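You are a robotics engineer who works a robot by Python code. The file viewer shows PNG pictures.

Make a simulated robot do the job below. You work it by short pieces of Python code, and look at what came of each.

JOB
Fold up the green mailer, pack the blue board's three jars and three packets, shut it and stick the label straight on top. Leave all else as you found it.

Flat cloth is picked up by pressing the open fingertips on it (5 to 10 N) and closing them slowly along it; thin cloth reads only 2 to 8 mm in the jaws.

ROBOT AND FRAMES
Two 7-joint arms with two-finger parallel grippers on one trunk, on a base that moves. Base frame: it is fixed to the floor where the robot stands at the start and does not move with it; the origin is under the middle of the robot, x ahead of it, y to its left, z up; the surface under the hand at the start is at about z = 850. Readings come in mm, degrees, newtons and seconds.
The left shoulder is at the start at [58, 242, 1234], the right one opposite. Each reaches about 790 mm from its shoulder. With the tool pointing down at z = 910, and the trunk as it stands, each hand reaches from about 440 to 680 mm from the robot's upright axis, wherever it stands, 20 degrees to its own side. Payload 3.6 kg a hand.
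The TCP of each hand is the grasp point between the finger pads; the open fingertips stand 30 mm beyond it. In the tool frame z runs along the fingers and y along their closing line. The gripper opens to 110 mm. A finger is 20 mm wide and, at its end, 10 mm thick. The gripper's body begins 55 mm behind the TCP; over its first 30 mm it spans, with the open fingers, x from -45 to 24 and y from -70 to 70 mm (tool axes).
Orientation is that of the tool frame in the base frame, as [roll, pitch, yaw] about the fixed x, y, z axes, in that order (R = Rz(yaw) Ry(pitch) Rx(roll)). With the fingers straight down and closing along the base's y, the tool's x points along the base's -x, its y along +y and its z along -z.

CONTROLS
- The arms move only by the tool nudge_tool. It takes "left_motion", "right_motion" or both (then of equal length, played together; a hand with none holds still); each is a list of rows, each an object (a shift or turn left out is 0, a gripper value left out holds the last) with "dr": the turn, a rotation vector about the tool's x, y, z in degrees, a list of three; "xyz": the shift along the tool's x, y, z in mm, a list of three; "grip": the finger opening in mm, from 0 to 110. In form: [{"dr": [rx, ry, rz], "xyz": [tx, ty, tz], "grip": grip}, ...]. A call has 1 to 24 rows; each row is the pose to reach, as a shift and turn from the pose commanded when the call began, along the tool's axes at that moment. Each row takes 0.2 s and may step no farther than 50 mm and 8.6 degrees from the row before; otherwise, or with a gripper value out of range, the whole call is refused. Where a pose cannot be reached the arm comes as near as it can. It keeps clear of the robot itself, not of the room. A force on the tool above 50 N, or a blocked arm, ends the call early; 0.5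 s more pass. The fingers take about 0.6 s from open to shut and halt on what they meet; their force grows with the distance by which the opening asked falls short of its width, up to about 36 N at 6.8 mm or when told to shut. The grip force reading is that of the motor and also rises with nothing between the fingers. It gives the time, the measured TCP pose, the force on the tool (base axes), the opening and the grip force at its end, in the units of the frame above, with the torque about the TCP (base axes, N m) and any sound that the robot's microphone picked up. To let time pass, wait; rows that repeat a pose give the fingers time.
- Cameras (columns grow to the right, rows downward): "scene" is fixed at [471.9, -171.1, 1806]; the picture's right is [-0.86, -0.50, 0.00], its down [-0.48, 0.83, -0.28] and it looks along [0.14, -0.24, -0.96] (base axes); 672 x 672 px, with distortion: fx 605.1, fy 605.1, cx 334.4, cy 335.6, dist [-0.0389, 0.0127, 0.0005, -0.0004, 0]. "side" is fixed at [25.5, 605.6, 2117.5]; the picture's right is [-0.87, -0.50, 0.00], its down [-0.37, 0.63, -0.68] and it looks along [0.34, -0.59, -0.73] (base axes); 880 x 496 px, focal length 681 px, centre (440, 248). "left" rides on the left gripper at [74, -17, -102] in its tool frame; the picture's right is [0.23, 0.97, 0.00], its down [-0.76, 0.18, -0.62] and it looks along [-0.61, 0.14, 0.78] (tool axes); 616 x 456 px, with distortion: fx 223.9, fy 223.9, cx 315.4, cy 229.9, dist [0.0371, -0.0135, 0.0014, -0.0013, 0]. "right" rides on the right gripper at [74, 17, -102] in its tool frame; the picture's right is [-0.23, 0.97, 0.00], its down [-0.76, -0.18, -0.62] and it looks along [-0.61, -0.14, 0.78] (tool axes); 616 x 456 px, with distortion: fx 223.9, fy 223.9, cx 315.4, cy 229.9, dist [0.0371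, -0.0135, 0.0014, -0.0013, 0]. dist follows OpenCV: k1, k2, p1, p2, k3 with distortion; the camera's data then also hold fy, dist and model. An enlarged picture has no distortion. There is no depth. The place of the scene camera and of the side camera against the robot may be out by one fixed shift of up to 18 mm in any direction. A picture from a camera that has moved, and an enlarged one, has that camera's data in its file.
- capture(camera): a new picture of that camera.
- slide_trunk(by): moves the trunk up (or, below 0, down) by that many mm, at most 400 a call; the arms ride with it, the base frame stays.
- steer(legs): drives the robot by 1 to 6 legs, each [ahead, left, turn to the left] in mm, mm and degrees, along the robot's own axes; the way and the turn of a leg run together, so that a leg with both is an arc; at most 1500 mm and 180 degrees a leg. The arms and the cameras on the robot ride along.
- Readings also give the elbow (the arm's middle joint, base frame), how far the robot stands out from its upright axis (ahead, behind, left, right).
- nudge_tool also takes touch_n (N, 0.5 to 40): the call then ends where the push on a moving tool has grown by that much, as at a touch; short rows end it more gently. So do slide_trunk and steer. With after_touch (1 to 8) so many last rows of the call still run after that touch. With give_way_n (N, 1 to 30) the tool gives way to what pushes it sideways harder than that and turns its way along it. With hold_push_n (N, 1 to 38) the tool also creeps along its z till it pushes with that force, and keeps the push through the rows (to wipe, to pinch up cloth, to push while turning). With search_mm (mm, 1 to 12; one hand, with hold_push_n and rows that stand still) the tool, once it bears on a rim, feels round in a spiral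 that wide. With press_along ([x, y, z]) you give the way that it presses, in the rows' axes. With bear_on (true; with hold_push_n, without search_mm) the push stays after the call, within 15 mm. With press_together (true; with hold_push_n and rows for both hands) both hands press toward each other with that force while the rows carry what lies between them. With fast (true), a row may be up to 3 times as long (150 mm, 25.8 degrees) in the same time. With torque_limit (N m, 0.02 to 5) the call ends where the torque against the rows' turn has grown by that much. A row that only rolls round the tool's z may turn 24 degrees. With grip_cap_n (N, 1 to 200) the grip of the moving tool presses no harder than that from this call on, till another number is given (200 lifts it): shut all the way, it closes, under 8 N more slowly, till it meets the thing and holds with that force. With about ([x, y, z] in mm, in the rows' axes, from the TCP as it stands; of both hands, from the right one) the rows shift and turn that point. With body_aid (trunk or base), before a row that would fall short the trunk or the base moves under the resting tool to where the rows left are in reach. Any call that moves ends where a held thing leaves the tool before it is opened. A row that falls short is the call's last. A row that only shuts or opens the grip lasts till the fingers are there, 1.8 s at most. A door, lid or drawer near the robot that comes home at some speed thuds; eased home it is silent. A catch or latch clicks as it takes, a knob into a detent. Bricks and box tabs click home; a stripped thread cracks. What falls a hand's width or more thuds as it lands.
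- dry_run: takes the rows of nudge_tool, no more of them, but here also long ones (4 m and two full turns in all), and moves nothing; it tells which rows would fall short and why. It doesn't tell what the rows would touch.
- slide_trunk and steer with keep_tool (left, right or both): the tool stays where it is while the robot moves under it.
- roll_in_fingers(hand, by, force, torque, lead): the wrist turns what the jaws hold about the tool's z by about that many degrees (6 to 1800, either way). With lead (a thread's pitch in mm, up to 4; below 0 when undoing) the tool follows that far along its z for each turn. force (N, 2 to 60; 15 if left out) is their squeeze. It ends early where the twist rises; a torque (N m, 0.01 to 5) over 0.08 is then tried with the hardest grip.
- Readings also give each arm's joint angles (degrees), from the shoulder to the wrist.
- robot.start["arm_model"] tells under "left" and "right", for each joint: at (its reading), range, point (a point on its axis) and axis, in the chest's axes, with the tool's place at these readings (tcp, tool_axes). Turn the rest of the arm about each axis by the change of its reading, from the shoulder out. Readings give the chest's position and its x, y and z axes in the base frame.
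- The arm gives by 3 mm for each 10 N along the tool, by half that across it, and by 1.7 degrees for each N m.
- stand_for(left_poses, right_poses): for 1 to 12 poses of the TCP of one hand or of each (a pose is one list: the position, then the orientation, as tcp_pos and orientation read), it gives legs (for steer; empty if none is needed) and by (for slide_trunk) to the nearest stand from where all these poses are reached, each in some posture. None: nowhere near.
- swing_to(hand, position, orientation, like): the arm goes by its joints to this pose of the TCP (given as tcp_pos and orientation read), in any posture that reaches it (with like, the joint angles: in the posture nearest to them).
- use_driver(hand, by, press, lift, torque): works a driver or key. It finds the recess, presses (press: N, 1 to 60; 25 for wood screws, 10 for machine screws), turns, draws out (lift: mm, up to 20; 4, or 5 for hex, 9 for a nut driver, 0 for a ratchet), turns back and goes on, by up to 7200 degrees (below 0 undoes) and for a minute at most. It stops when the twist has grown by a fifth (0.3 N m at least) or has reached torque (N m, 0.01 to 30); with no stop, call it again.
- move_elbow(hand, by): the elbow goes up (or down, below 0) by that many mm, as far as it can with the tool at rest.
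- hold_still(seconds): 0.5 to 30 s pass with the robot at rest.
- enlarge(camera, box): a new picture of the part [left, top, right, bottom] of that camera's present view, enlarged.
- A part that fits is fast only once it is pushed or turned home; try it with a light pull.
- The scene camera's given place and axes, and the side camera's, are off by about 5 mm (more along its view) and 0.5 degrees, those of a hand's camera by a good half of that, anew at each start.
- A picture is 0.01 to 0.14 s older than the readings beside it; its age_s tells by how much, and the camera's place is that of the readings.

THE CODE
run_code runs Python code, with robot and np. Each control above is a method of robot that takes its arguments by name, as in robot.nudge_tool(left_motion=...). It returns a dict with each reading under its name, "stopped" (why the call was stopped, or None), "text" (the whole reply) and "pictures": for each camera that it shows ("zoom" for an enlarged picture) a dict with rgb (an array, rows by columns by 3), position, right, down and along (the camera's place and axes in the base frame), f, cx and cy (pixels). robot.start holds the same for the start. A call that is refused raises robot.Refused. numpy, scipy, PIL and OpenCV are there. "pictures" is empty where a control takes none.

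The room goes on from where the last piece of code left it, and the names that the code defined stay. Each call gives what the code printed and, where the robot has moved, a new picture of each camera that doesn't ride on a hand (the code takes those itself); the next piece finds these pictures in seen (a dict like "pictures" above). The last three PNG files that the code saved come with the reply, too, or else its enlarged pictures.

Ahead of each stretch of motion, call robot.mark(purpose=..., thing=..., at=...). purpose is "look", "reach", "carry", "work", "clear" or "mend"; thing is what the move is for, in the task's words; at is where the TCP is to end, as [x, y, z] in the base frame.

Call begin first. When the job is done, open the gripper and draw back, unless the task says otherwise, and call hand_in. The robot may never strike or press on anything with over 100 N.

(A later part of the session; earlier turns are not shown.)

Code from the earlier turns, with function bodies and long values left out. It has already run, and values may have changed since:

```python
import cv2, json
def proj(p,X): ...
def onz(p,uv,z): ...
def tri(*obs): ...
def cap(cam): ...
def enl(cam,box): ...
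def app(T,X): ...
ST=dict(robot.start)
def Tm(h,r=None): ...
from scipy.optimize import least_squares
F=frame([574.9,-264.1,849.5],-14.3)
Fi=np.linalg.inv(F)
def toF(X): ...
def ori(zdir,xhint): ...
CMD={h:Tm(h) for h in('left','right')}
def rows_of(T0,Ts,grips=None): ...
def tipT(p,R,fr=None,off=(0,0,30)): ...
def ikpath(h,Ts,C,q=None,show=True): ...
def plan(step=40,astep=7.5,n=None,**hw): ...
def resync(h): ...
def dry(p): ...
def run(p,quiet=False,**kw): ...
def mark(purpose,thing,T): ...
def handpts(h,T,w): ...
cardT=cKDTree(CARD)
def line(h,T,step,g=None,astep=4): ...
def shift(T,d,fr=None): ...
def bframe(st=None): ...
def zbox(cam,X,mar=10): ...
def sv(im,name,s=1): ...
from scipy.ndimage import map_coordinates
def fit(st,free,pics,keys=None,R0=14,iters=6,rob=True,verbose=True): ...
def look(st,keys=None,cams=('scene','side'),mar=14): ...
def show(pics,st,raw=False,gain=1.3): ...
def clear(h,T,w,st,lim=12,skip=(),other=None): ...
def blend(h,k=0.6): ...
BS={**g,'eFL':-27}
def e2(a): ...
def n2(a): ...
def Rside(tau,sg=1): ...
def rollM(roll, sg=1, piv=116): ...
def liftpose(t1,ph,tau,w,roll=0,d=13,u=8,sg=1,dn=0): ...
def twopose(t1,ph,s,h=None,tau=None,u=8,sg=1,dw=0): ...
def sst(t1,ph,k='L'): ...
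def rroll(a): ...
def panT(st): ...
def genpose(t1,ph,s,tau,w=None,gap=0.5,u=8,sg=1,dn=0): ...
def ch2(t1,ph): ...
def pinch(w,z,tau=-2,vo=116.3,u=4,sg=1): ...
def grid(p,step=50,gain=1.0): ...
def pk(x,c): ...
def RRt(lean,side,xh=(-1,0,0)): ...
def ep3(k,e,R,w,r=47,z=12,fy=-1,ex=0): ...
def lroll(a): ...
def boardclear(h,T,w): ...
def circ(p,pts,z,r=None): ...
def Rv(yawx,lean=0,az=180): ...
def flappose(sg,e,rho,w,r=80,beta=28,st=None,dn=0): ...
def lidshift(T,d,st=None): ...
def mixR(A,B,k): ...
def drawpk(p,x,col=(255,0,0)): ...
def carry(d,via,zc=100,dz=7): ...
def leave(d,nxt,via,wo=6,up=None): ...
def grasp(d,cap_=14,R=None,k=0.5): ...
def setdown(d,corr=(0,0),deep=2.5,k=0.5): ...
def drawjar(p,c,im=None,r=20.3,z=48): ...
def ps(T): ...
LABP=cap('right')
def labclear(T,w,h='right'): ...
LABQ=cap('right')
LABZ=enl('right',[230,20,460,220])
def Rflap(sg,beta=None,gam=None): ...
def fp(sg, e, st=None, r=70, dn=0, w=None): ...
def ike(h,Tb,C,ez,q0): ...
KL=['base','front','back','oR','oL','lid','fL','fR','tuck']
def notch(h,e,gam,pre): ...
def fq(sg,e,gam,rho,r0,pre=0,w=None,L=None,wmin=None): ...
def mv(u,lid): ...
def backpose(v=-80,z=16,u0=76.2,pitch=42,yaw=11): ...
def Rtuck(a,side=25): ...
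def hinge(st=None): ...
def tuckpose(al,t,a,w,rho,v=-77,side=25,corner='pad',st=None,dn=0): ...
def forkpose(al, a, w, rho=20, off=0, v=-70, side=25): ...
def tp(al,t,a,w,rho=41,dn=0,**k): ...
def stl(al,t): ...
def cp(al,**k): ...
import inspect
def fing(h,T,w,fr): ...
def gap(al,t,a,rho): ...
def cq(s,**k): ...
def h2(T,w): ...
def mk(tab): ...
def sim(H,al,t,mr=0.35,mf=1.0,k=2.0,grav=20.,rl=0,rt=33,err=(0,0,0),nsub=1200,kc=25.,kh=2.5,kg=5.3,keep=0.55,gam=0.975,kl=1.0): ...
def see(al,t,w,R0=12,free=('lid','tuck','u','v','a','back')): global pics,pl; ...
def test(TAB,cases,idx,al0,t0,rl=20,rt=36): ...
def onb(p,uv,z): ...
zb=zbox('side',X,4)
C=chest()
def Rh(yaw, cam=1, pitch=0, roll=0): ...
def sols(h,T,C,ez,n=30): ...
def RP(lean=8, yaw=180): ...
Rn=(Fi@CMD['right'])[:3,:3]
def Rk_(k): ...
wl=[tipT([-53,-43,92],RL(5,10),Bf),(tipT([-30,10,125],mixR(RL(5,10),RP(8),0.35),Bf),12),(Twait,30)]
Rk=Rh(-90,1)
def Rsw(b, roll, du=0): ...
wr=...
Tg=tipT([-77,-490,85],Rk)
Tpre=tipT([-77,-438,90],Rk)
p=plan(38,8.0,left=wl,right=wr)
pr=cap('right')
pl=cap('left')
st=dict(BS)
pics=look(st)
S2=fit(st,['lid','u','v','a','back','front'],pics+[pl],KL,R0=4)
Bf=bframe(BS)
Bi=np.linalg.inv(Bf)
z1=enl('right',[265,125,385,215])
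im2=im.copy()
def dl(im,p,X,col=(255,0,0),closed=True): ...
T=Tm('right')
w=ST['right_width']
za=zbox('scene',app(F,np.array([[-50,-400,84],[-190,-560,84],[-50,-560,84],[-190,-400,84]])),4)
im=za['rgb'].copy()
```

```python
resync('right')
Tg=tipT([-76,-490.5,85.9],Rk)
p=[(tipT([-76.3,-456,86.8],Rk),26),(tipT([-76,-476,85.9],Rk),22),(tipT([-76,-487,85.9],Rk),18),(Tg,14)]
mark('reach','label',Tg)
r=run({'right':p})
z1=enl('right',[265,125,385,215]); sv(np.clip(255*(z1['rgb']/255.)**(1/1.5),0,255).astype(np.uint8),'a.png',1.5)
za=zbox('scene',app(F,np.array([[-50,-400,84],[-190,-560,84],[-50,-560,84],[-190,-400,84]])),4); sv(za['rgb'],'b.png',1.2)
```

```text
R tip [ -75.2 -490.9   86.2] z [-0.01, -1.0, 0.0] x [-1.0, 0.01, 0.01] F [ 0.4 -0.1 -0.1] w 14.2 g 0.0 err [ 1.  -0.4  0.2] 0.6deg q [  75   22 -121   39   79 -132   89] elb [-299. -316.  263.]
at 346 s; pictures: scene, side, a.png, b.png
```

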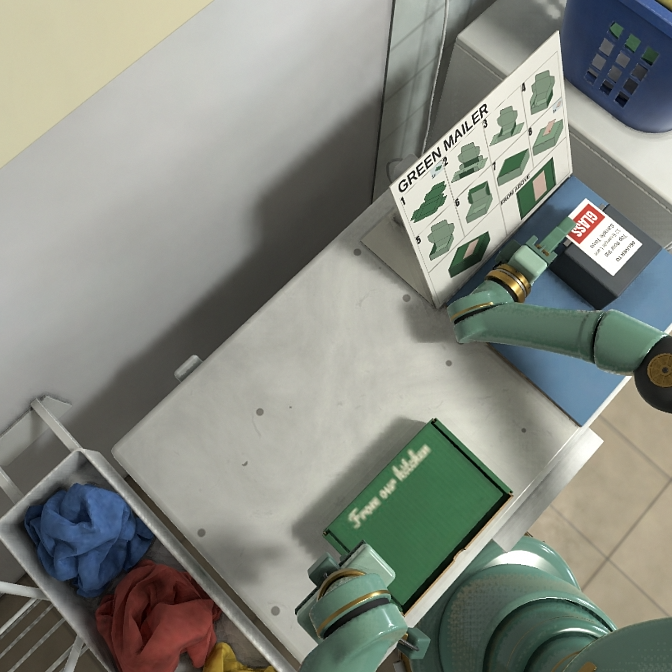

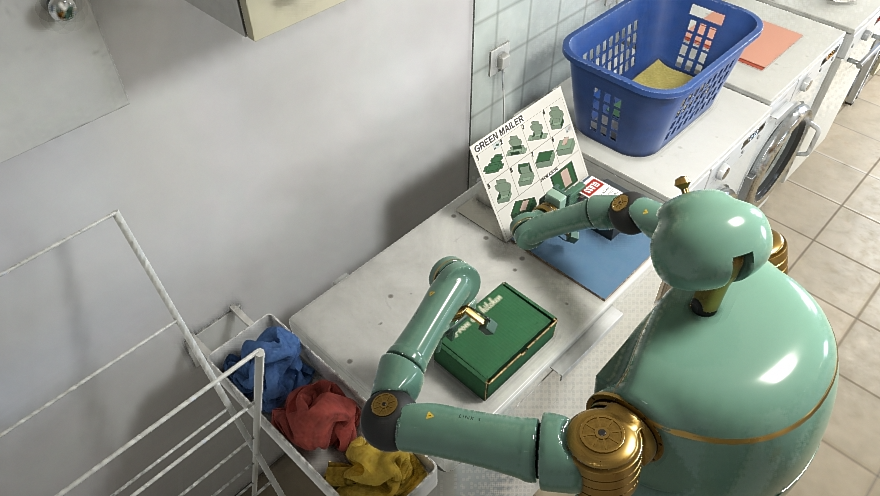

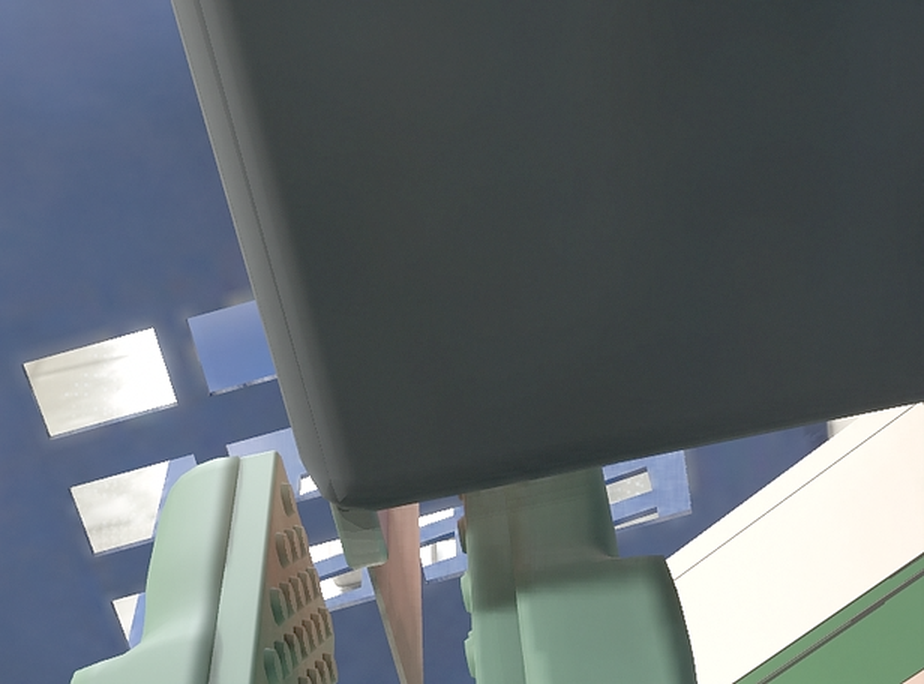

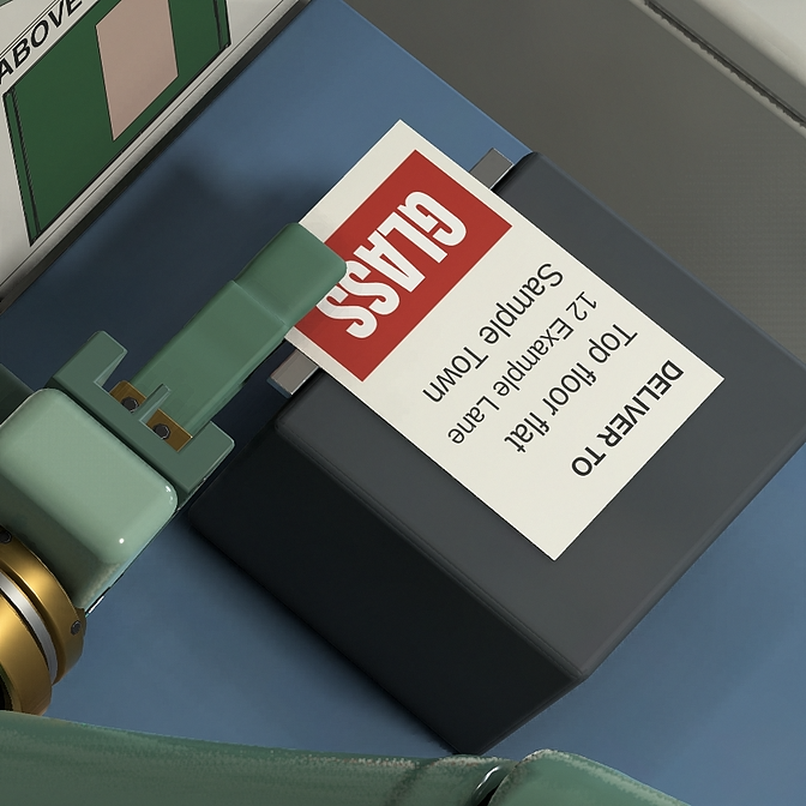

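```python
r=run({'right':[(CMD['right'],0)]}); resync('right') if False else None
mark('work','label: draw it off the dispenser',shift(Tg,[10,0,6]))
r=run({'right':line('right',shift(CMD['right'],[10,0,6]),4)},touch_n=6)
print(r.get('stopped'))
def labpics():
    global z1,za,zb
    z1=cap('right'); sv(np.clip(255*(z1['rgb']/255.)**(1/1.5),0,255).astype(np.uint8),'a.png',1.5)
    X=app(Tm('right'),np.array([[-30,0,-30],[125,0,-30],[125,0,100],[-30,0,100]]))
    za=zbox('scene',X,6); sv(za['rgb'],'b.png',1.2); zb=zbox('side',X,6); sv(zb['rgb'],'c.png',1.2)
labpics()
```

```text
>> left_mean force: [-0.09, 0.19, 0.16] ; right_mean force: [-0.21, 0.24, 0.23]
R tip [ -75.4 -489.    86.4] z [-0.01, -1.0, -0.01] x [-1.0, 0.01, 0.0] F [-0.3 -0.3  0.6] w 0.2 g 35.3 err [0.8 1.5 0.7] 0.5deg q [  75   22 -121   40   80 -132   89] elb [-300. -317.  265.]
  >> stopped in row 2 (right hand): the force on the tool changed by as much as was asked; the commanded pose now lies on the row's line, as far along as the tool got
R tip [ -73.3 -490.8   85.6] z [-0.01, -1.0, -0.01] x [-1.0, 0.01, 0.0] F [ 0.3  0.2 -1.2] w 0.2 g 35.9 err [0. 0. 0.] 0.0deg q [  75   22 -121   40   79 -132   89] elb [-300. -316.  263.]
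stopped in row 2 (right hand): the force on the tool changed by as much as was asked; the commanded pose now lies on the row's line, as far along as the tool got
at 348 s; pictures: scene, side, a.png, b.png, c.png
```

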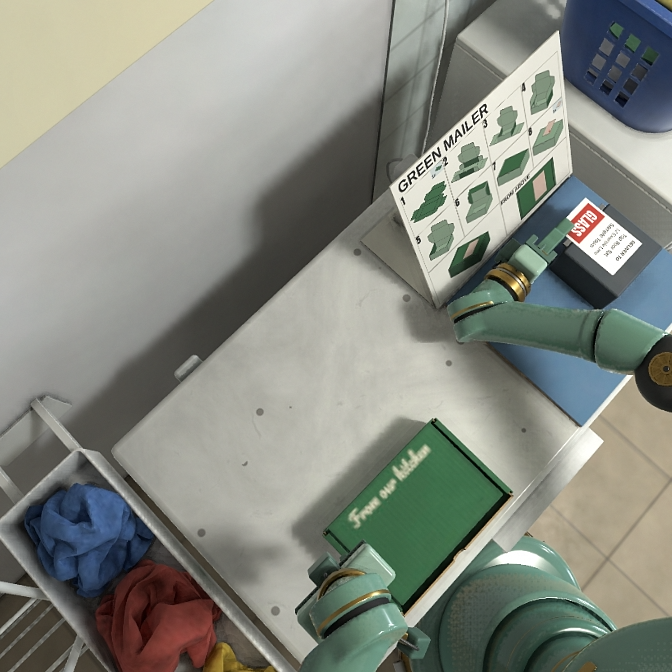

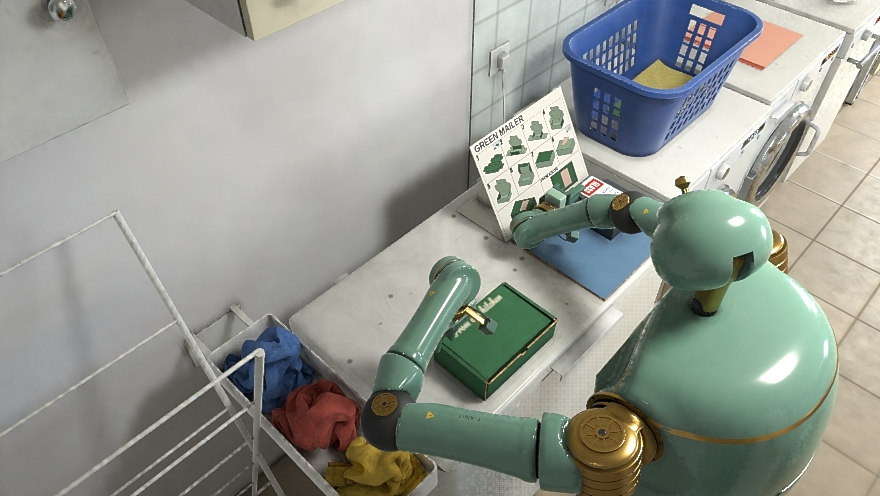

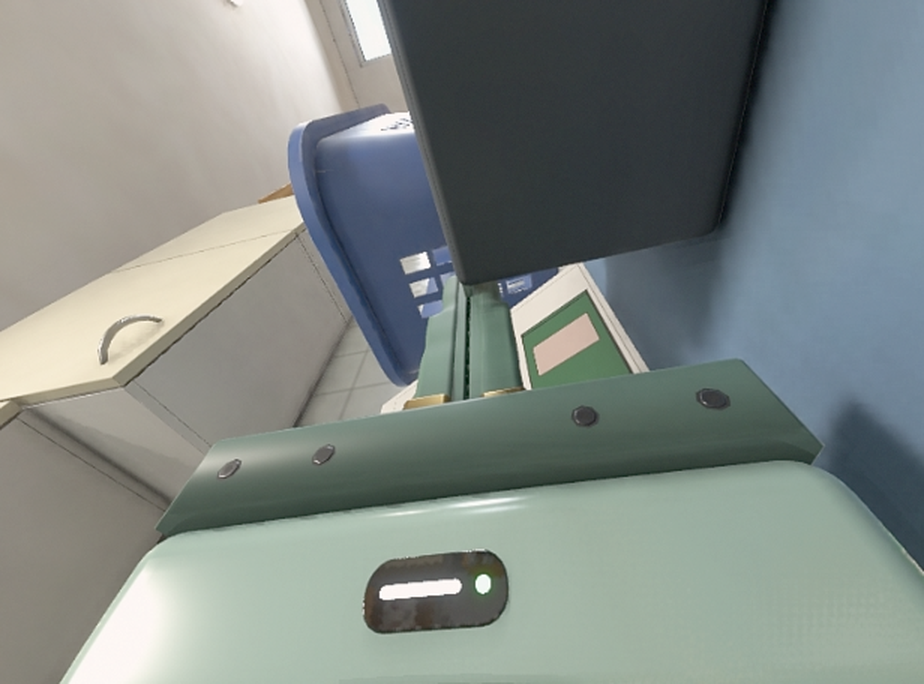

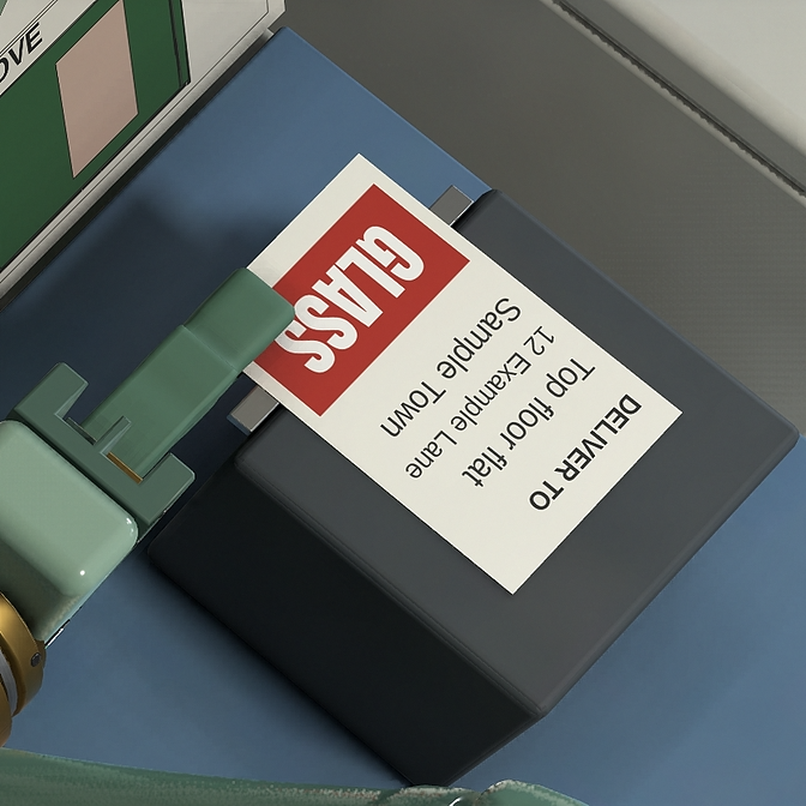

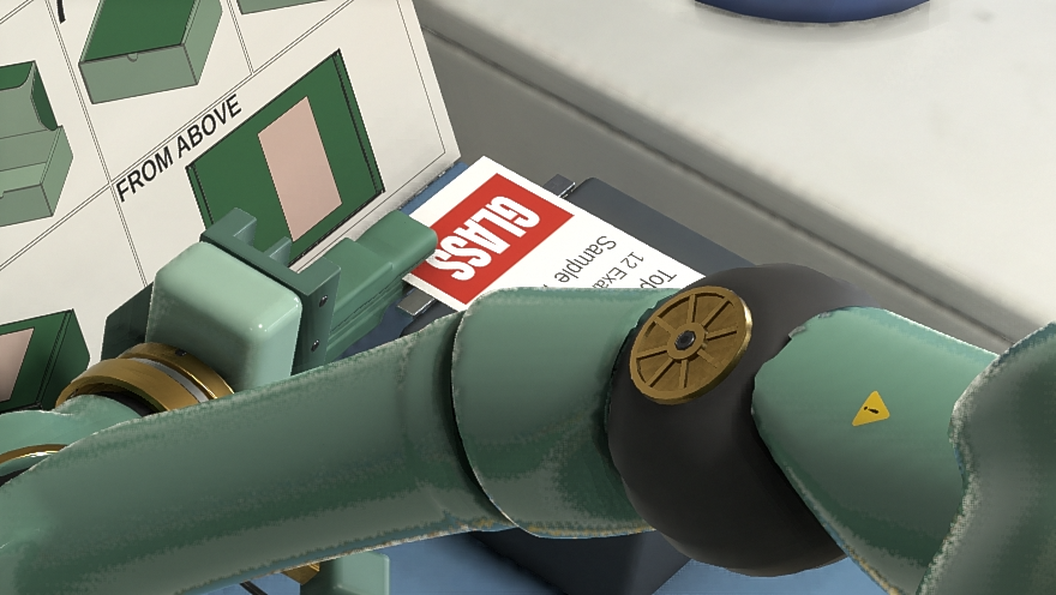

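```python
def labfit(p,z,guess,skip=None):
    # corners of the white label: sub-pixel edges along the four sides, cut at height z (table frame)
    g=cv2.GaussianBlur(p['rgb'].astype(np.float32).mean(2),(0,0),0.8); uv=proj(p,app(F,np.array(guess,float))); L=[]
    for i in range(4):
        a,b=uv[i],uv[(i+1)%4]; t=(b-a)/np.linalg.norm(b-a); n=np.array([-t[1],t[0]]); 
        if n@(uv.mean(0)-a)>0: n=-n
        P_=[]; sc=np.linalg.norm(b-a)/np.linalg.norm(np.array(guess[i])-np.array(guess[(i+1)%4]))
        for k in np.linspace(0.04,0.96,50):
            s=np.arange(-4*sc,4*sc,0.25); q=a+(b-a)*k+s[:,None]*n; v=map_coordinates(g,[q[:,1],q[:,0]],order=1); d=-np.gradient(v); j=d.argmax()
            if v[max(0,j-12)]>150 and d[j]>3: P_.append(q[j])
        P_=np.array(P_)
        if len(P_)<5: L.append(np.cross([*a,1],[*b,1])); print('side',i,'not seen'); continue
        vx,vy,x0,y0=cv2.fitLine(P_.astype(np.float32),cv2.DIST_WELSCH,0.6,0.01,0.01).ravel(); L.append(np.cross([x0,y0,1],[x0+vx,y0+vy,1]))
    c=[np.cross(L[i-1],L[i]) for i in range(4)]; c=np.array([x[:2]/x[2] for x in c])
    zs=np.broadcast_to(z,4)
    return c,np.array([toF(onz(p,x,F[2,3]+zz)) for x,zz in zip(c,zs)])
G0=[[-66,-470,84.5],[-66,-546.5,84.5],[-179.5,-546.5,84.5],[-179.5,-470,84.5]]
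print(labfit(za,84.5,G0)[1].round(1))
for P_ in (LABP,LABQ,LABZ):
    for p_ in (P_ if isinstance(P_,(list,tuple)) else [P_]):
        try:
            if isinstance(p_,dict) and 'rgb' in p_: print(toF(np.array(p_['position'])).round(),labfit(p_,84.5,G0)[1].round(1))
        except Exception as e: print(e)
print(r['text'][:900])
```

```text
[[ -64.6 -470.8   84.5]
 [ -64.6 -547.1   84.5]
 [-178.7 -547.    84.5]
 [-178.5 -470.6   84.5]]
[-192. -445.  256.] [[ -62.7 -470.5   84.5]
 [ -63.3 -547.1   84.5]
 [-180.7 -546.8   84.5]
 [-180.3 -469.9   84.5]]
side 1 not seen
code185:6: RuntimeWarning: invalid value encountered in divide
  a,b=uv[i],uv[(i+1)%4]; t=(b-a)/np.linalg.norm(b-a); n=np.array([-t[1],t[0]]);
Shape of array too small to calculate a numerical gradient, at least (edge_order + 1) elements are required.
side 2 not seen
[-120. -501.  189.] [[ -65.7 -470.6   84.5]
 [ -65.9 -547.3   84.5]
 [-179.5 -547.4   84.5]
 [-179.5 -469.4   84.5]]
time: 348.0
left_tcp_pos: [436.0, -89.5, 1004.0]
left_orientation: [179.7, 7.9, 165.0]
left_contact_force: [-0.5, 0.5, 0.4]
left_torque: [-0.02, 0.02, -0.01]
left_width: 30.1
left_gripper_force: 0.0
left_joint angles: [85.6, 31.5, -84.7, 106.2, 109.1, -109.4, 106.3]
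left_elbow: [359.9, 204.3, 1186.8]
right_tcp_pos: [390.3, -692.6, 935.3]
right_orientation: [-90.4, 0.0, 165.3]
right_contact_force: [0.3, 0.1, -1.2]
right_torque: [0.05, -0.06, 0.03]
right_width: 0.2
right_gripper_force: 35.9
right_joint angles: [75.1, 22.1, -120.9, 39.7, 79.2, -131.7, 89.2]
right_elbow: [206.0, -495.7, 1112.7]
right joints allow a turn about the tool's z of: [80.0, -260.0]
trunk travel left (down, up): [-350.0, 413.0]
robot x, y, heading: [-46.0, -97.4, -12.2]
stands out: [610.0, 320.0, 441.0, 519.0]
chest position: [-5.6, -107.8, 1237.7]
chest axes: [[0.9722, -0.2083, -0.1074], [0.2095, 0.9778, 0.0002], [0
at 348 s; pictures: none, as the robot has not moved
```

```python
Tq=shift(CMD['right'],[12,0,16])
mark('work','label: draw it off the dispenser',Tq)
r=run({'right':line('right',Tq,5)},touch_n=9)
print(r.get('stopped')); labpics()
```

```text
R tip [ -63.6 -489.9  101.7] z [-0.01, -1.0, -0.01] x [-1.0, 0.01, 0.0] F [-0.1  0.1 -0.1] w 0.2 g 35.6 err [-2.3  0.9  0.1] 0.0deg q [  76   21 -121   38   78 -130   86] elb [-295. -309.  267.]
None
at 349 s; pictures: scene, side, a.png, b.png, c.png
```

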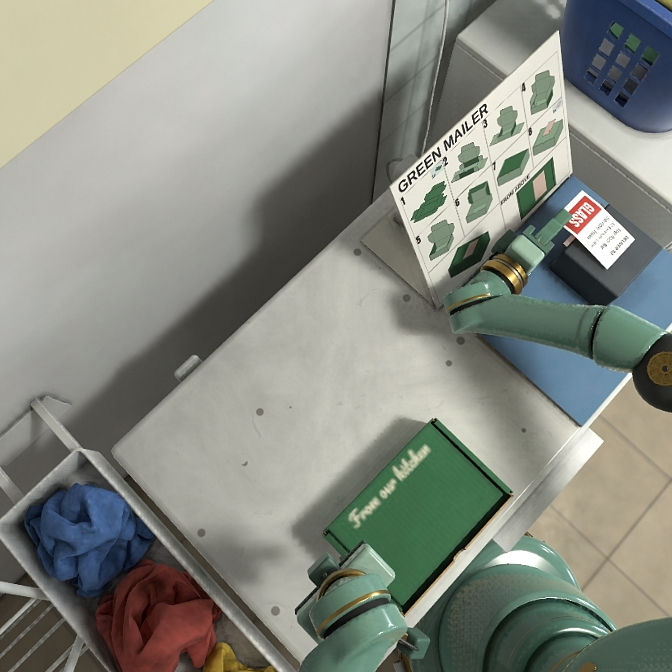

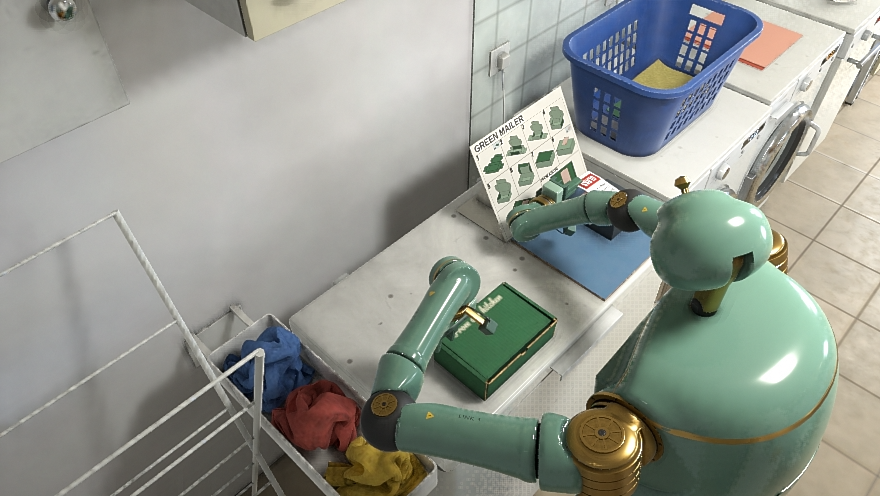

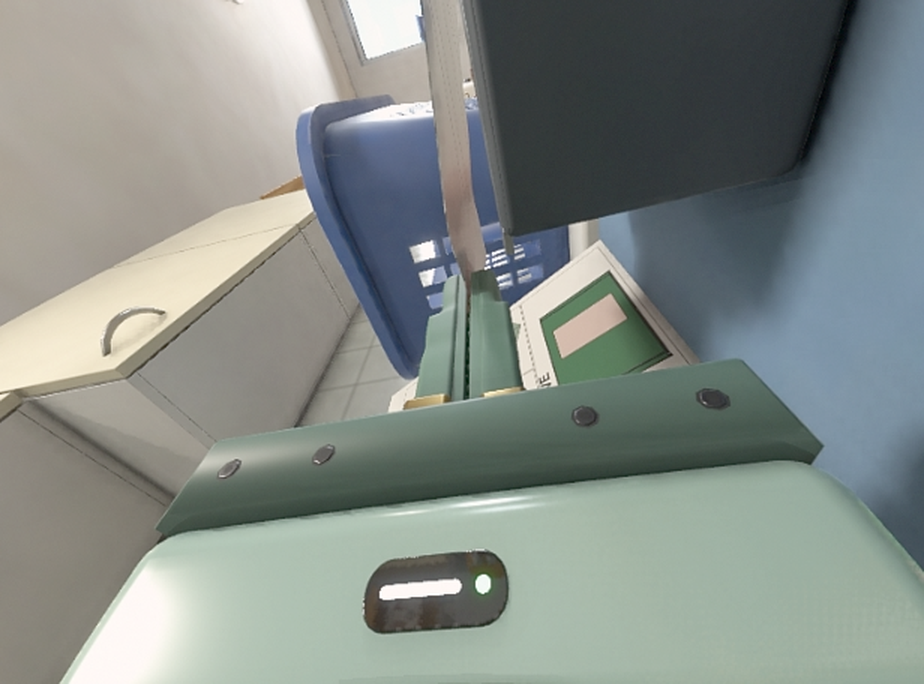

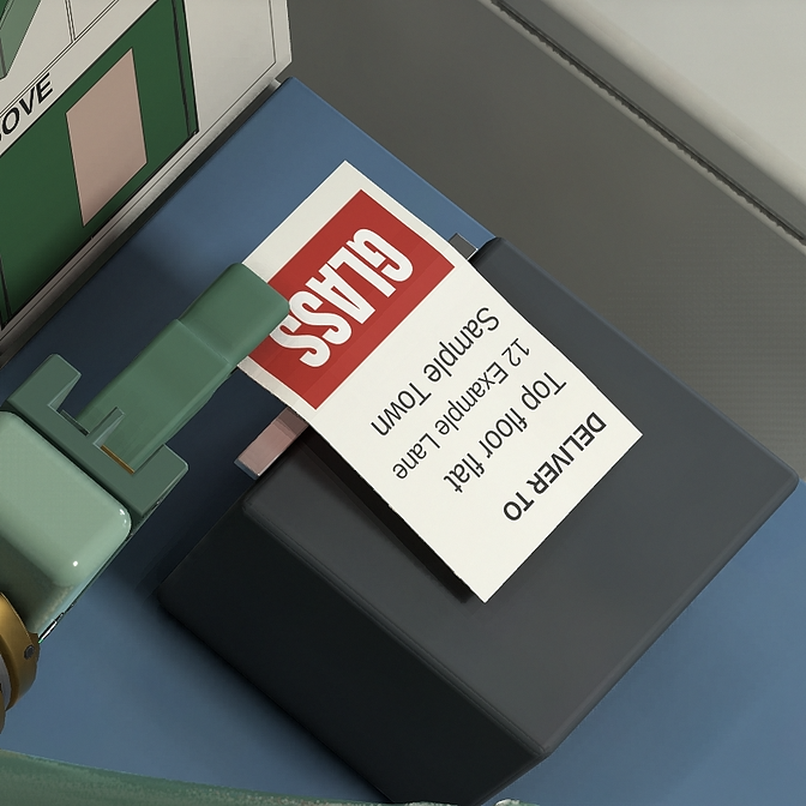

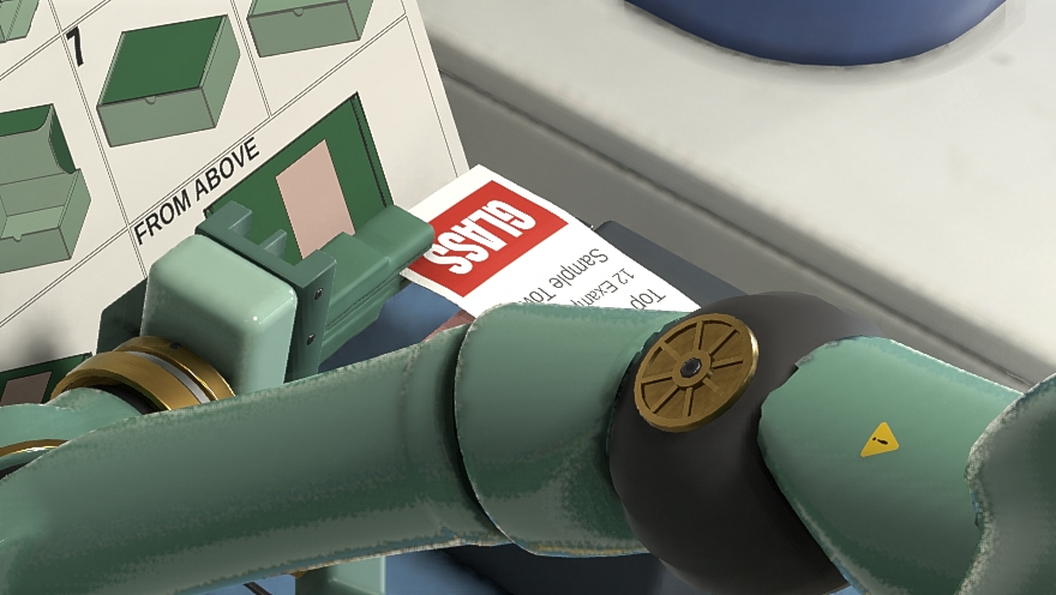

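```python
blend('right',0.5)
Tov=tipT([-42,-39,175],Rh(90,1),Bf)
wr=[tipT([-62,-489,135],Rh(-90,1)),tipT([-72,-478,180],Rh(-80,1)),tipT([-95,-415,198],Rh(-48,1)),tipT([-105,-300,198],Rh(0,1)),tipT([-165,-150,192],Rh(48,1)),Tov]
p=plan(40,7.6,right=wr); dry(p)
for i,(Tr,gr) in enumerate(p['right']):
    if i%3==0 or i==len(p['right'])-1:
        LX=toF(app(Tr,np.array([[x,y,z] for x,y in((0,0),(105,0),(80,50),(20,100)) for z in(10,87)])))
        print(i,app(Fi@Tr,[0,0,30]).round(),clear('right',Tr,0,BS,lim=15),labclear(Tr,0),'label/card %.0f'%cardT.query(LX)[0].min())
```

```text
dry(25 rows): right hand would fall short: row 24 (row 24: the arm would meet the robot's body; short by 17.0 mm and 262.0 degrees; another posture of the arm reaches the last pose; with body_aid the robot looks for a place from which the rows are in reach)
0 [ -62. -488.  141.] [] label 42.5 disp 44.2 card 59 label/card 82
3 [ -84. -455.  192.] [] label 92.9 disp 75.0 card 139 label/card 106
6 [ -96. -407.  198.] [] label 115.2 disp 96.7 card 162 label/card 100
9 [ -98. -356.  198.] [] label 121.7 disp 98.4 card 166 label/card 86
12 [-105. -299.  198.] [] label 115.7 disp 90.9 card 176 label/card 82
15 [-127. -230.  196.] [] label 114.9 disp 93.3 card 193 label/card 102
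18 [-160. -159.  193.] [] label 146.7 disp 127.9 card 226 label/card 147
21 [-201.  -96.  186.] [] label 164.7 disp 137.0 card 199 label/card 212
24 [-249.  -39.  175.] [] label 179.7 disp 154.5 card 198 label/card 289
at 349 s; pictures: scene, side
```

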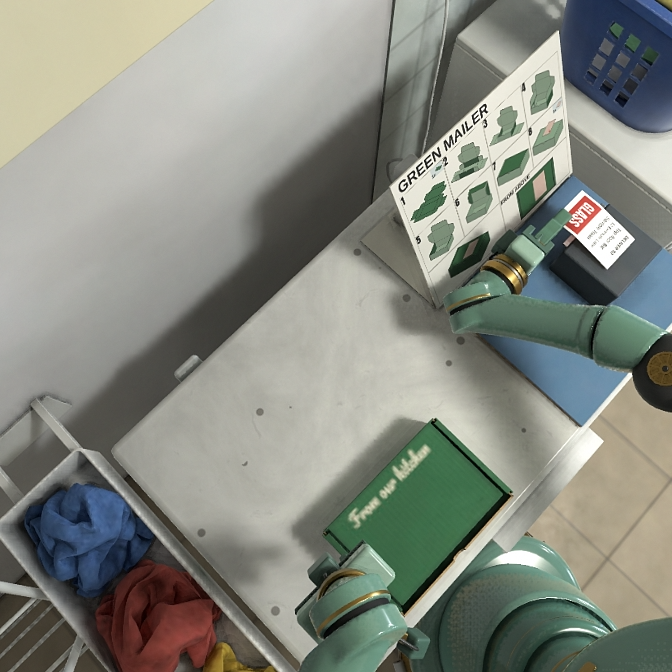

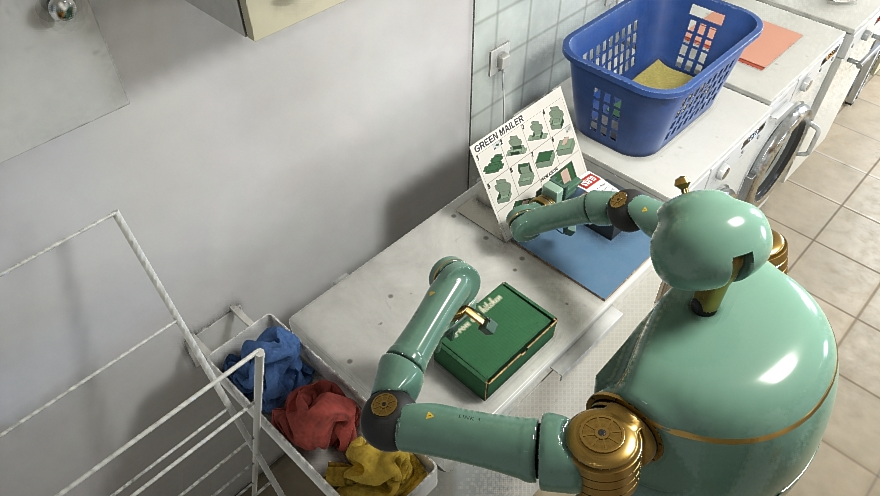

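```python
def dryu(h,Ts):
    rows=rows_of(CMD[h],Ts,[None]*len(Ts)); prev=np.zeros(3)
    for rw in rows:
        v=np.array(rw.get('dr',[0,0,0]),float); n=np.linalg.norm(v)
        if n>1:
            alt=v*(1-360/n)
            if np.linalg.norm(alt-prev)<np.linalg.norm(v-prev): v=alt
        rw['dr']=[float(x) for x in v]; prev=v
    print(robot.dry_run(**{h+'_motion':rows})['text'])
Ts=[x[0] for x in p['right']][::2]+[tipT([-42,-39,z],Rh(90,1,roll=ro),Bf) for z,ro in((140,0),(110,0),(88,0),(88,15),(88,-15))]+[tipT([-42,-120,95],Rh(90,1),Bf)]
dryu('right',Ts)
```

```text
every row is in reach
at 349 s; pictures: scene, side
```

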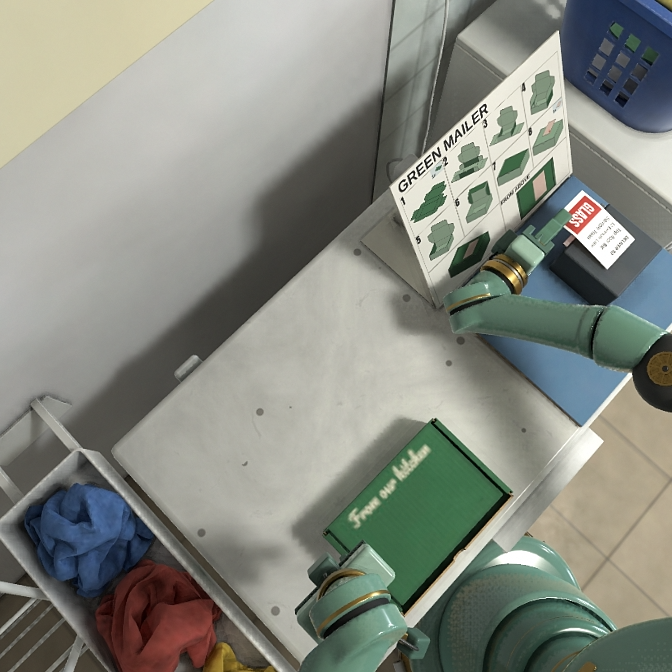

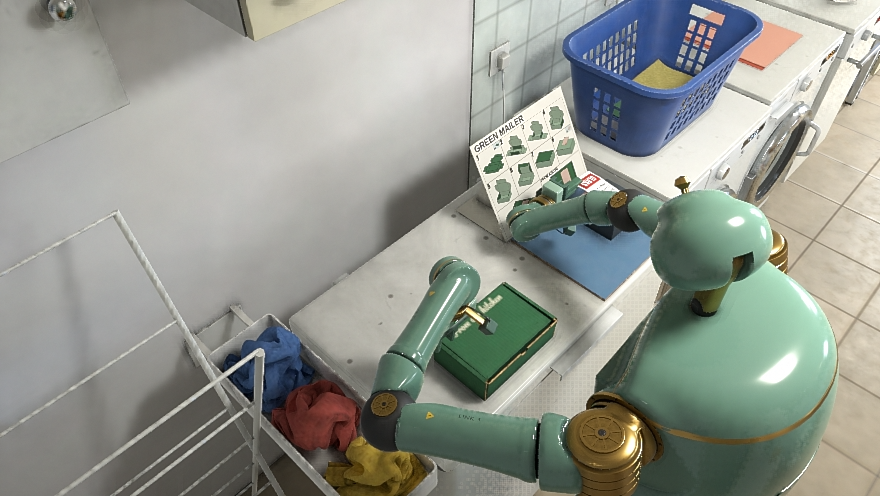

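```python
Tov=tipT([-42,-39,175],Rh(88,1),Bf); wr[-1]=Tov
p=plan(44,8.2,right=wr); print(len(p['right']))
mark('carry','label',Tov)
r=run(p)
z1=cap('right'); pl=cap('left')
X=app(Bf,np.array([[-80,-120,70],[85,-120,70],[85,110,70],[-80,110,70],[-60,-60,180],[70,20,180]]))
za=zbox('scene',X,4); zb=zbox('side',X,4)
g=lambda p:np.clip(255*(p['rgb']/255.)**(1/1.3),0,255).astype(np.uint8)
sv(np.hstack([g(z1),g(pl)]),'a.png',1.4); sv(za['rgb'],'b.png',1.3); sv(zb['rgb'],'c.png',1.3)
```

```text
23
R tip [-251.2  -37.3  172.2] z [0.04, 1.0, -0.01] x [1.0, -0.04, 0.0] F [ 0.1  0.1 -0.5] w 0.2 g 35.3 err [-1.7  1.8 -2.6] 0.4deg q [  94   52 -130  113 -126  -47  123] elb [-359. -455.  361.]
at 354 s; pictures: scene, side, a.png, b.png, c.png
```

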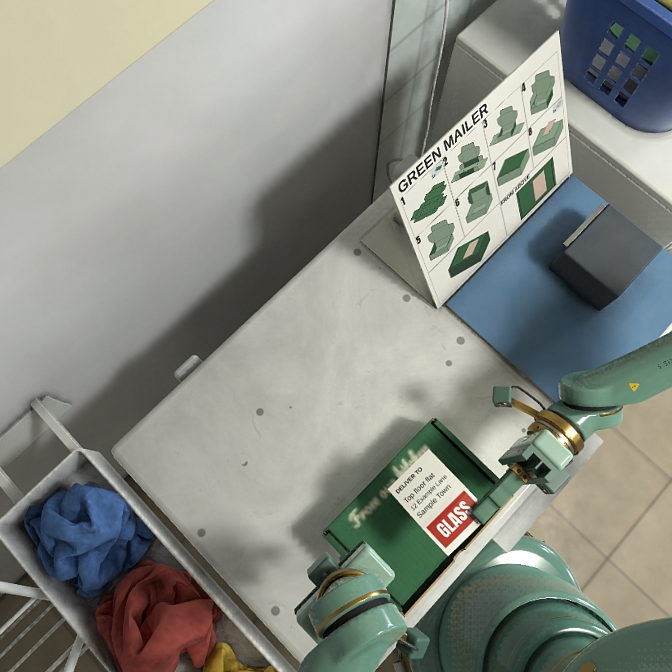

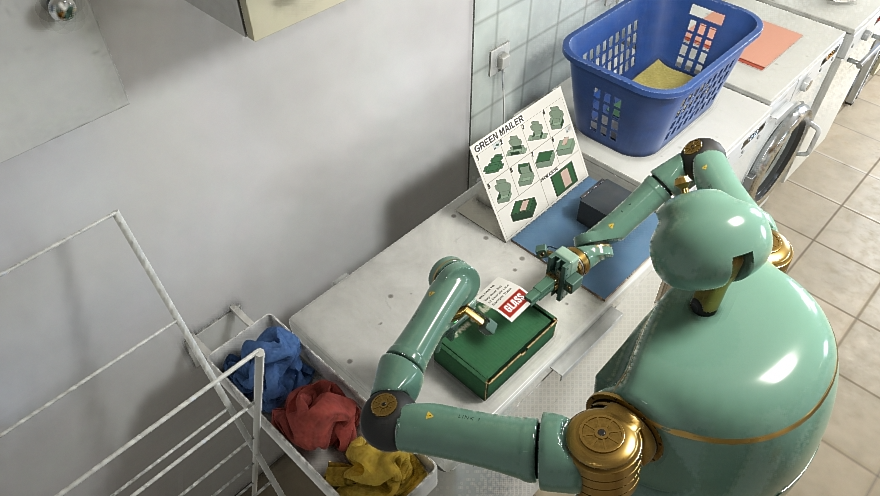

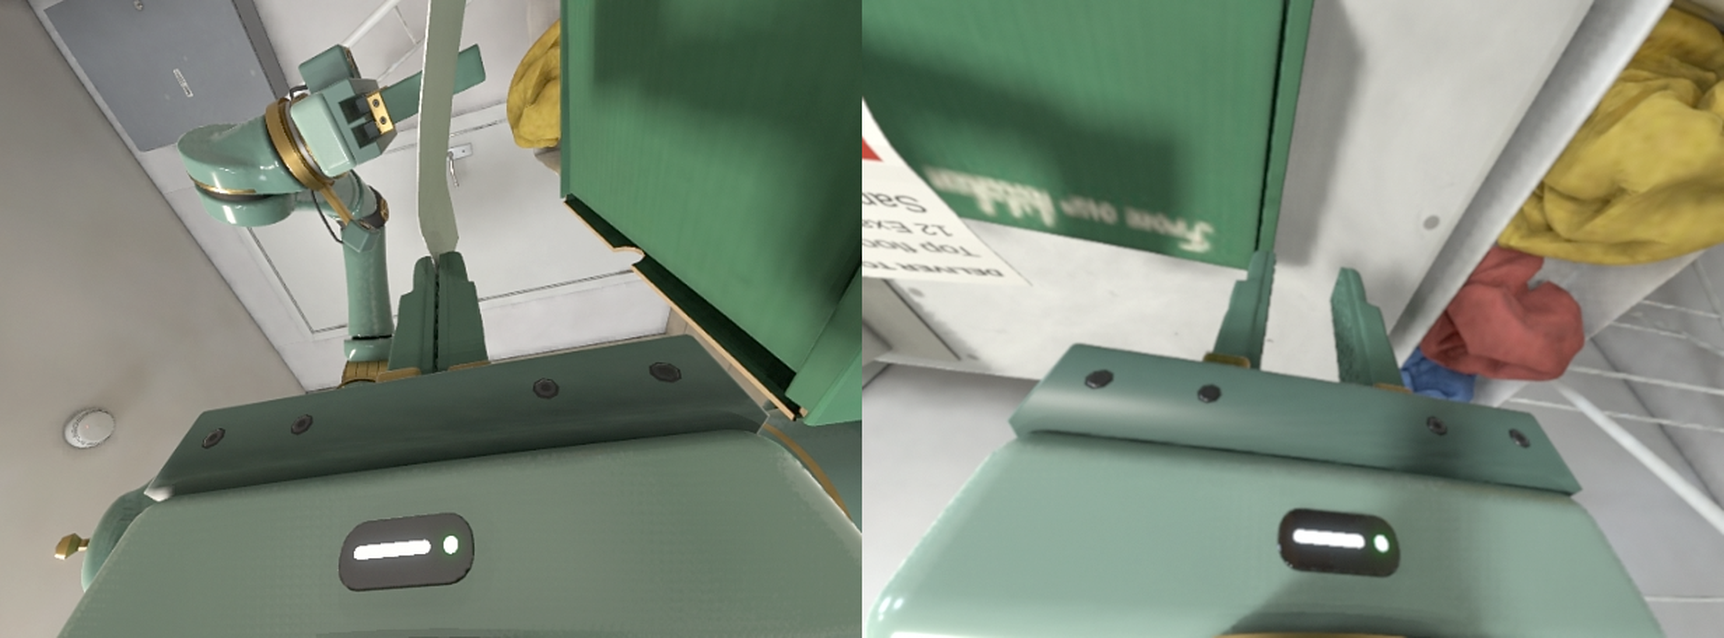

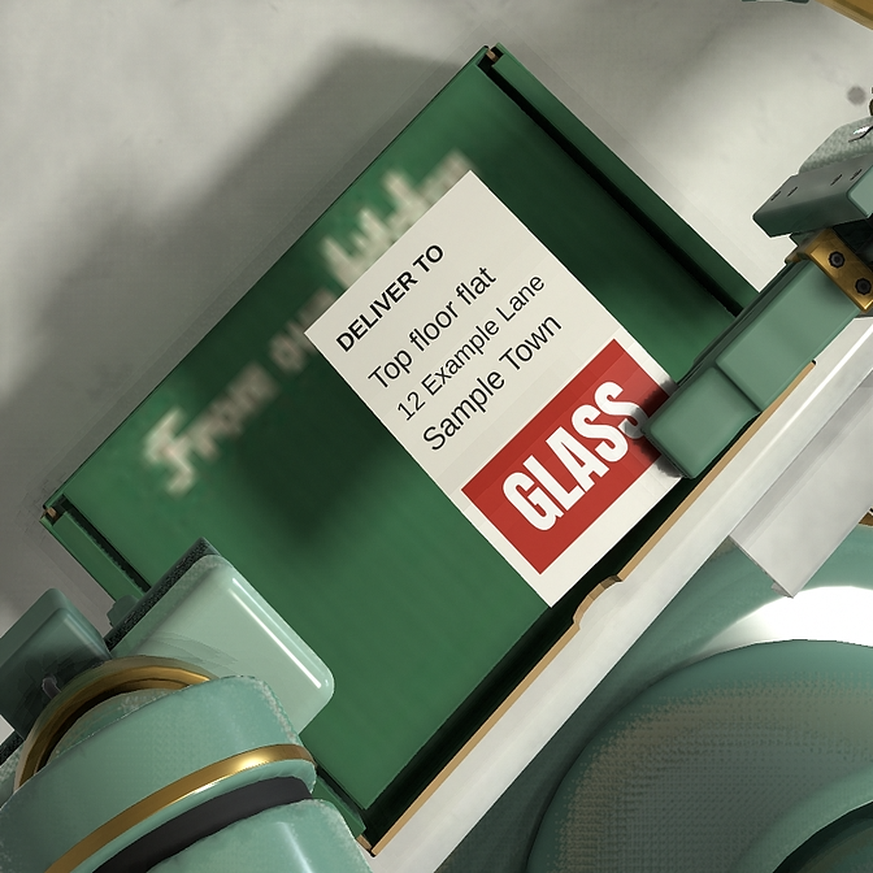

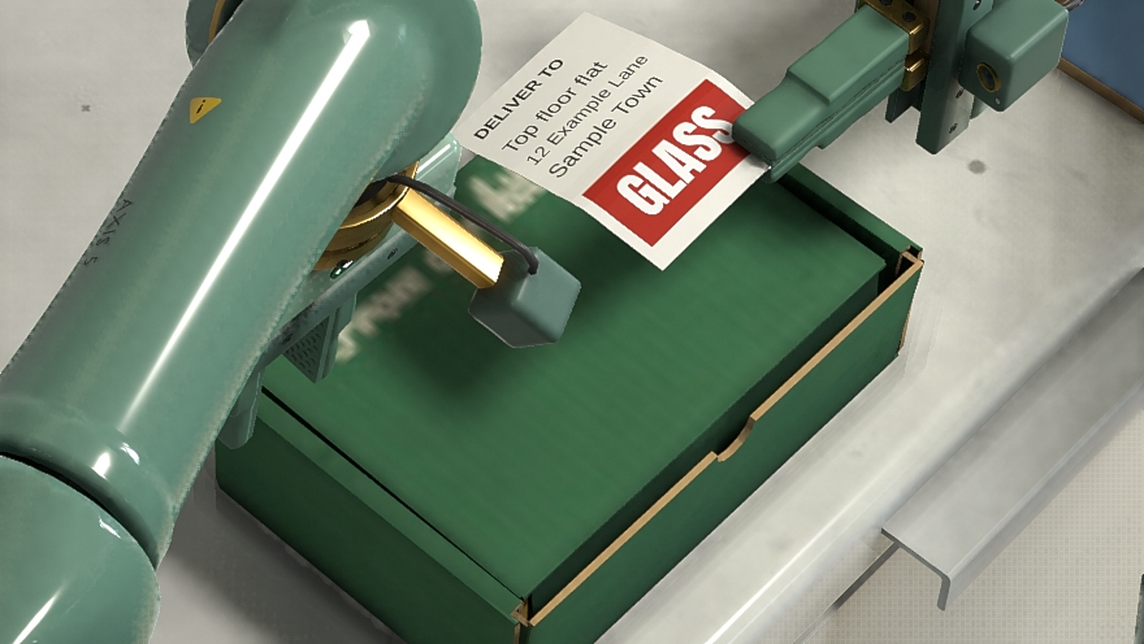

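```python
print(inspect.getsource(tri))
def corner(p,uv,r=7):
    g=cv2.cvtColor(p['rgb'],cv2.COLOR_RGB2GRAY).astype(np.float32); c=np.array([[uv]],np.float32)
    cv2.cornerSubPix(g,c,(r,r),(-1,-1),(3,40,0.01)); return c[0,0]
cs={'fr':((471,170),(585,13)),'fl':((304,331),(452,131)),'nl':((550,606),(664,270))}
LC={}
for k,(a,b) in cs.items():
    ua=corner(za,np.array(a)/1.3,4); ub=corner(zb,np.array(b)/1.3,4); X=tri([(za,ua),(zb,ub)]) if 'obs' in tri.__code__.co_varnames[:1] or tri.__code__.co_argcount==1 else tri(za,ua,zb,ub)
    X=X[0] if isinstance(X,tuple) else X
    LC[k]=X; print(k,ua*1.3,ub*1.3,'box',app(Bi,X).round(1),'tool',app(np.linalg.inv(Tm('right')),X).round(1))
print(app(Bi,onz(pl,((1031-862)/1.4,284/1.4),LC['fl'][2])))
```

```text
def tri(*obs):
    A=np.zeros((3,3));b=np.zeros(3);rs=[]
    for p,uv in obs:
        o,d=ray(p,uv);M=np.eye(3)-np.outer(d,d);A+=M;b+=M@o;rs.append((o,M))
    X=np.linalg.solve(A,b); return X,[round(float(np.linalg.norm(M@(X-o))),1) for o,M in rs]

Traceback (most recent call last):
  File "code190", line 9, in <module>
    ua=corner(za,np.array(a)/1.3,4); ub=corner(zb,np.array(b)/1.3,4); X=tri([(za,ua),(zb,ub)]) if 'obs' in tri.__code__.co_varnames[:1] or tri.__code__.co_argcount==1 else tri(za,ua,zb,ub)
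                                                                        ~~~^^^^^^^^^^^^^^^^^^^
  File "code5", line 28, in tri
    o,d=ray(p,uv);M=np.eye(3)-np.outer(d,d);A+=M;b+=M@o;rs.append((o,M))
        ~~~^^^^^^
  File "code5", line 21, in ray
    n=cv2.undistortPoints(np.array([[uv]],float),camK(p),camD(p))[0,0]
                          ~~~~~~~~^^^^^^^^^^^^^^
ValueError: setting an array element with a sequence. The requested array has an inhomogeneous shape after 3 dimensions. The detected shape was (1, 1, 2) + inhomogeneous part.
at 354 s; pictures: none, as the robot has not moved
```

```python
for k,(a,b) in cs.items():
    ua=corner(za,np.array(a)/1.3,4); ub=corner(zb,np.array(b)/1.3,4); X,e=tri((za,ua),(zb,ub))
    LC[k]=X; print(k,ua*1.3,ub*1.3,e,'box',app(Bi,X).round(1),'tool',app(np.linalg.inv(Tm('right')),X).round(1))
X,e=tri((za,corner(za,np.array(cs['fl'][0])/1.3,4)),(pl,((1031-862)/1.4,284/1.4))); print(app(Bi,X),e)
d=app(Bi,LC['fl'])-app(Bi,LC['fr']); print('far edge',d,np.linalg.norm(d),np.degrees(np.arctan2(-d[0],d[1])))
d=app(Bi,LC['fl'])-app(Bi,LC['nl']); print('left edge',d,np.linalg.norm(d),np.degrees(np.arctan2(d[1],d[0])))
# lid edges, from the scene picture alone
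def edgefit(p,A,B,rng=3,n=60,fr=None,sign=0):
    fr=Bf if fr is None else fr
    g=cv2.GaussianBlur(np.sqrt(p['rgb'].astype(np.float32)).mean(2),(0,0),0.8); A=np.array(A,float);B=np.array(B,float); t=(B-A)/np.linalg.norm(B-A); nn=np.array([-t[1],t[0],0]); out=[]
    s=np.arange(-rng,rng,0.05)
    for k in np.linspace(0,1,n):
        q=proj(p,app(fr,A+(B-A)*k+s[:,None]*nn)); v=map_coordinates(g,[q[:,1],q[:,0]],order=1); d=np.gradient(gaussian_filter1d(v,3)); d=np.abs(d) if sign==0 else d*sign
        out.append((k*np.linalg.norm(B-A),s[d.argmax()]))
    out=np.array(out); r_=least_squares(lambda x:x[0]+x[1]*(out[:,0]-out[:,0].mean())-out[:,1],[np.median(out[:,1]),0],loss='cauchy',f_scale=0.2)
    return round(r_.x[0],2),round(float(np.degrees(r_.x[1])),2),round(float((np.abs(r_.fun)<0.4).mean()),2)
from scipy.ndimage import gaussian_filter1d
for P_ in (pics[0],za):
    print('back edge',edgefit(P_,[81,-100,70],[81,100,70]),'front crease',edgefit(P_,[-65,20,66.5],[-65,100,66.5]),'right edge',edgefit(P_,[-10,-106,68],[75,-106,70],sign=1),'front wall',edgefit(P_,[-76.5,20,69],[-76.5,105,69],2))
print(BS); M=Bi@Tm('right'); print(np.degrees(np.arctan2(M[1,2],M[0,2])),M[:3,:3].round(3))
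```

```text
fr [470.2 169.4] [584.5  10.6] [0.3, 0.3] box [ 56.5 -62.6 149.7] tool [101.   22.8   7.9]
fl [303.5 332.5] [448.3 131.6] [0.9, 0.9] box [ 58.4  11.9 141.3] tool [100.6  30.9  82.5]
nl [550.7 607.3] [662.  270.6] [0.5, 0.5] box [-49.9  19.1 163.3] tool [-7.9  8.7 86.2]
[ 58.9  12.2 135.5] [0.1, 0.1]
far edge [ 1.9 74.5 -8.4] 75.03057846588216 -1.483513944785768
left edge [108.3  -7.2 -22. ] 110.77201646564855 -3.8139943926595343
back edge (np.float64(0.77), 0.02, 1.0) front crease (np.float64(0.94), 0.03, 1.0) right edge (np.float64(1.1), 0.0, 1.0) front wall (np.float64(-1.34), 0.04, 1.0)
back edge (np.float64(0.85), 0.02, 1.0) front crease (np.float64(0.95), 0.03, 1.0) right edge (np.float64(1.26), -0.23, 1.0) front wall (np.float64(-1.33), 0.04, 1.0)
{'u': -207.2, 'v': -0.3, 'a': -0.3, 'back': 84.4, 'lid': 97.2, 'tuck': 84, 'fR': 88, 'fL': 88, 'eBR': 90, 'eBL': 90, 'front': 88.2, 'eFL': 90, 'eFR': 90, 'oL': 90, 'phL': 180, 'oR': 90, 'sR': 90, 'iR': 90}
88.19947639670528 [[ 1.  0.  0.]
 [-0. -0.  1.]
 [ 0. -1. -0.]]
at 354 s; pictures: none, as the robot has not moved
```

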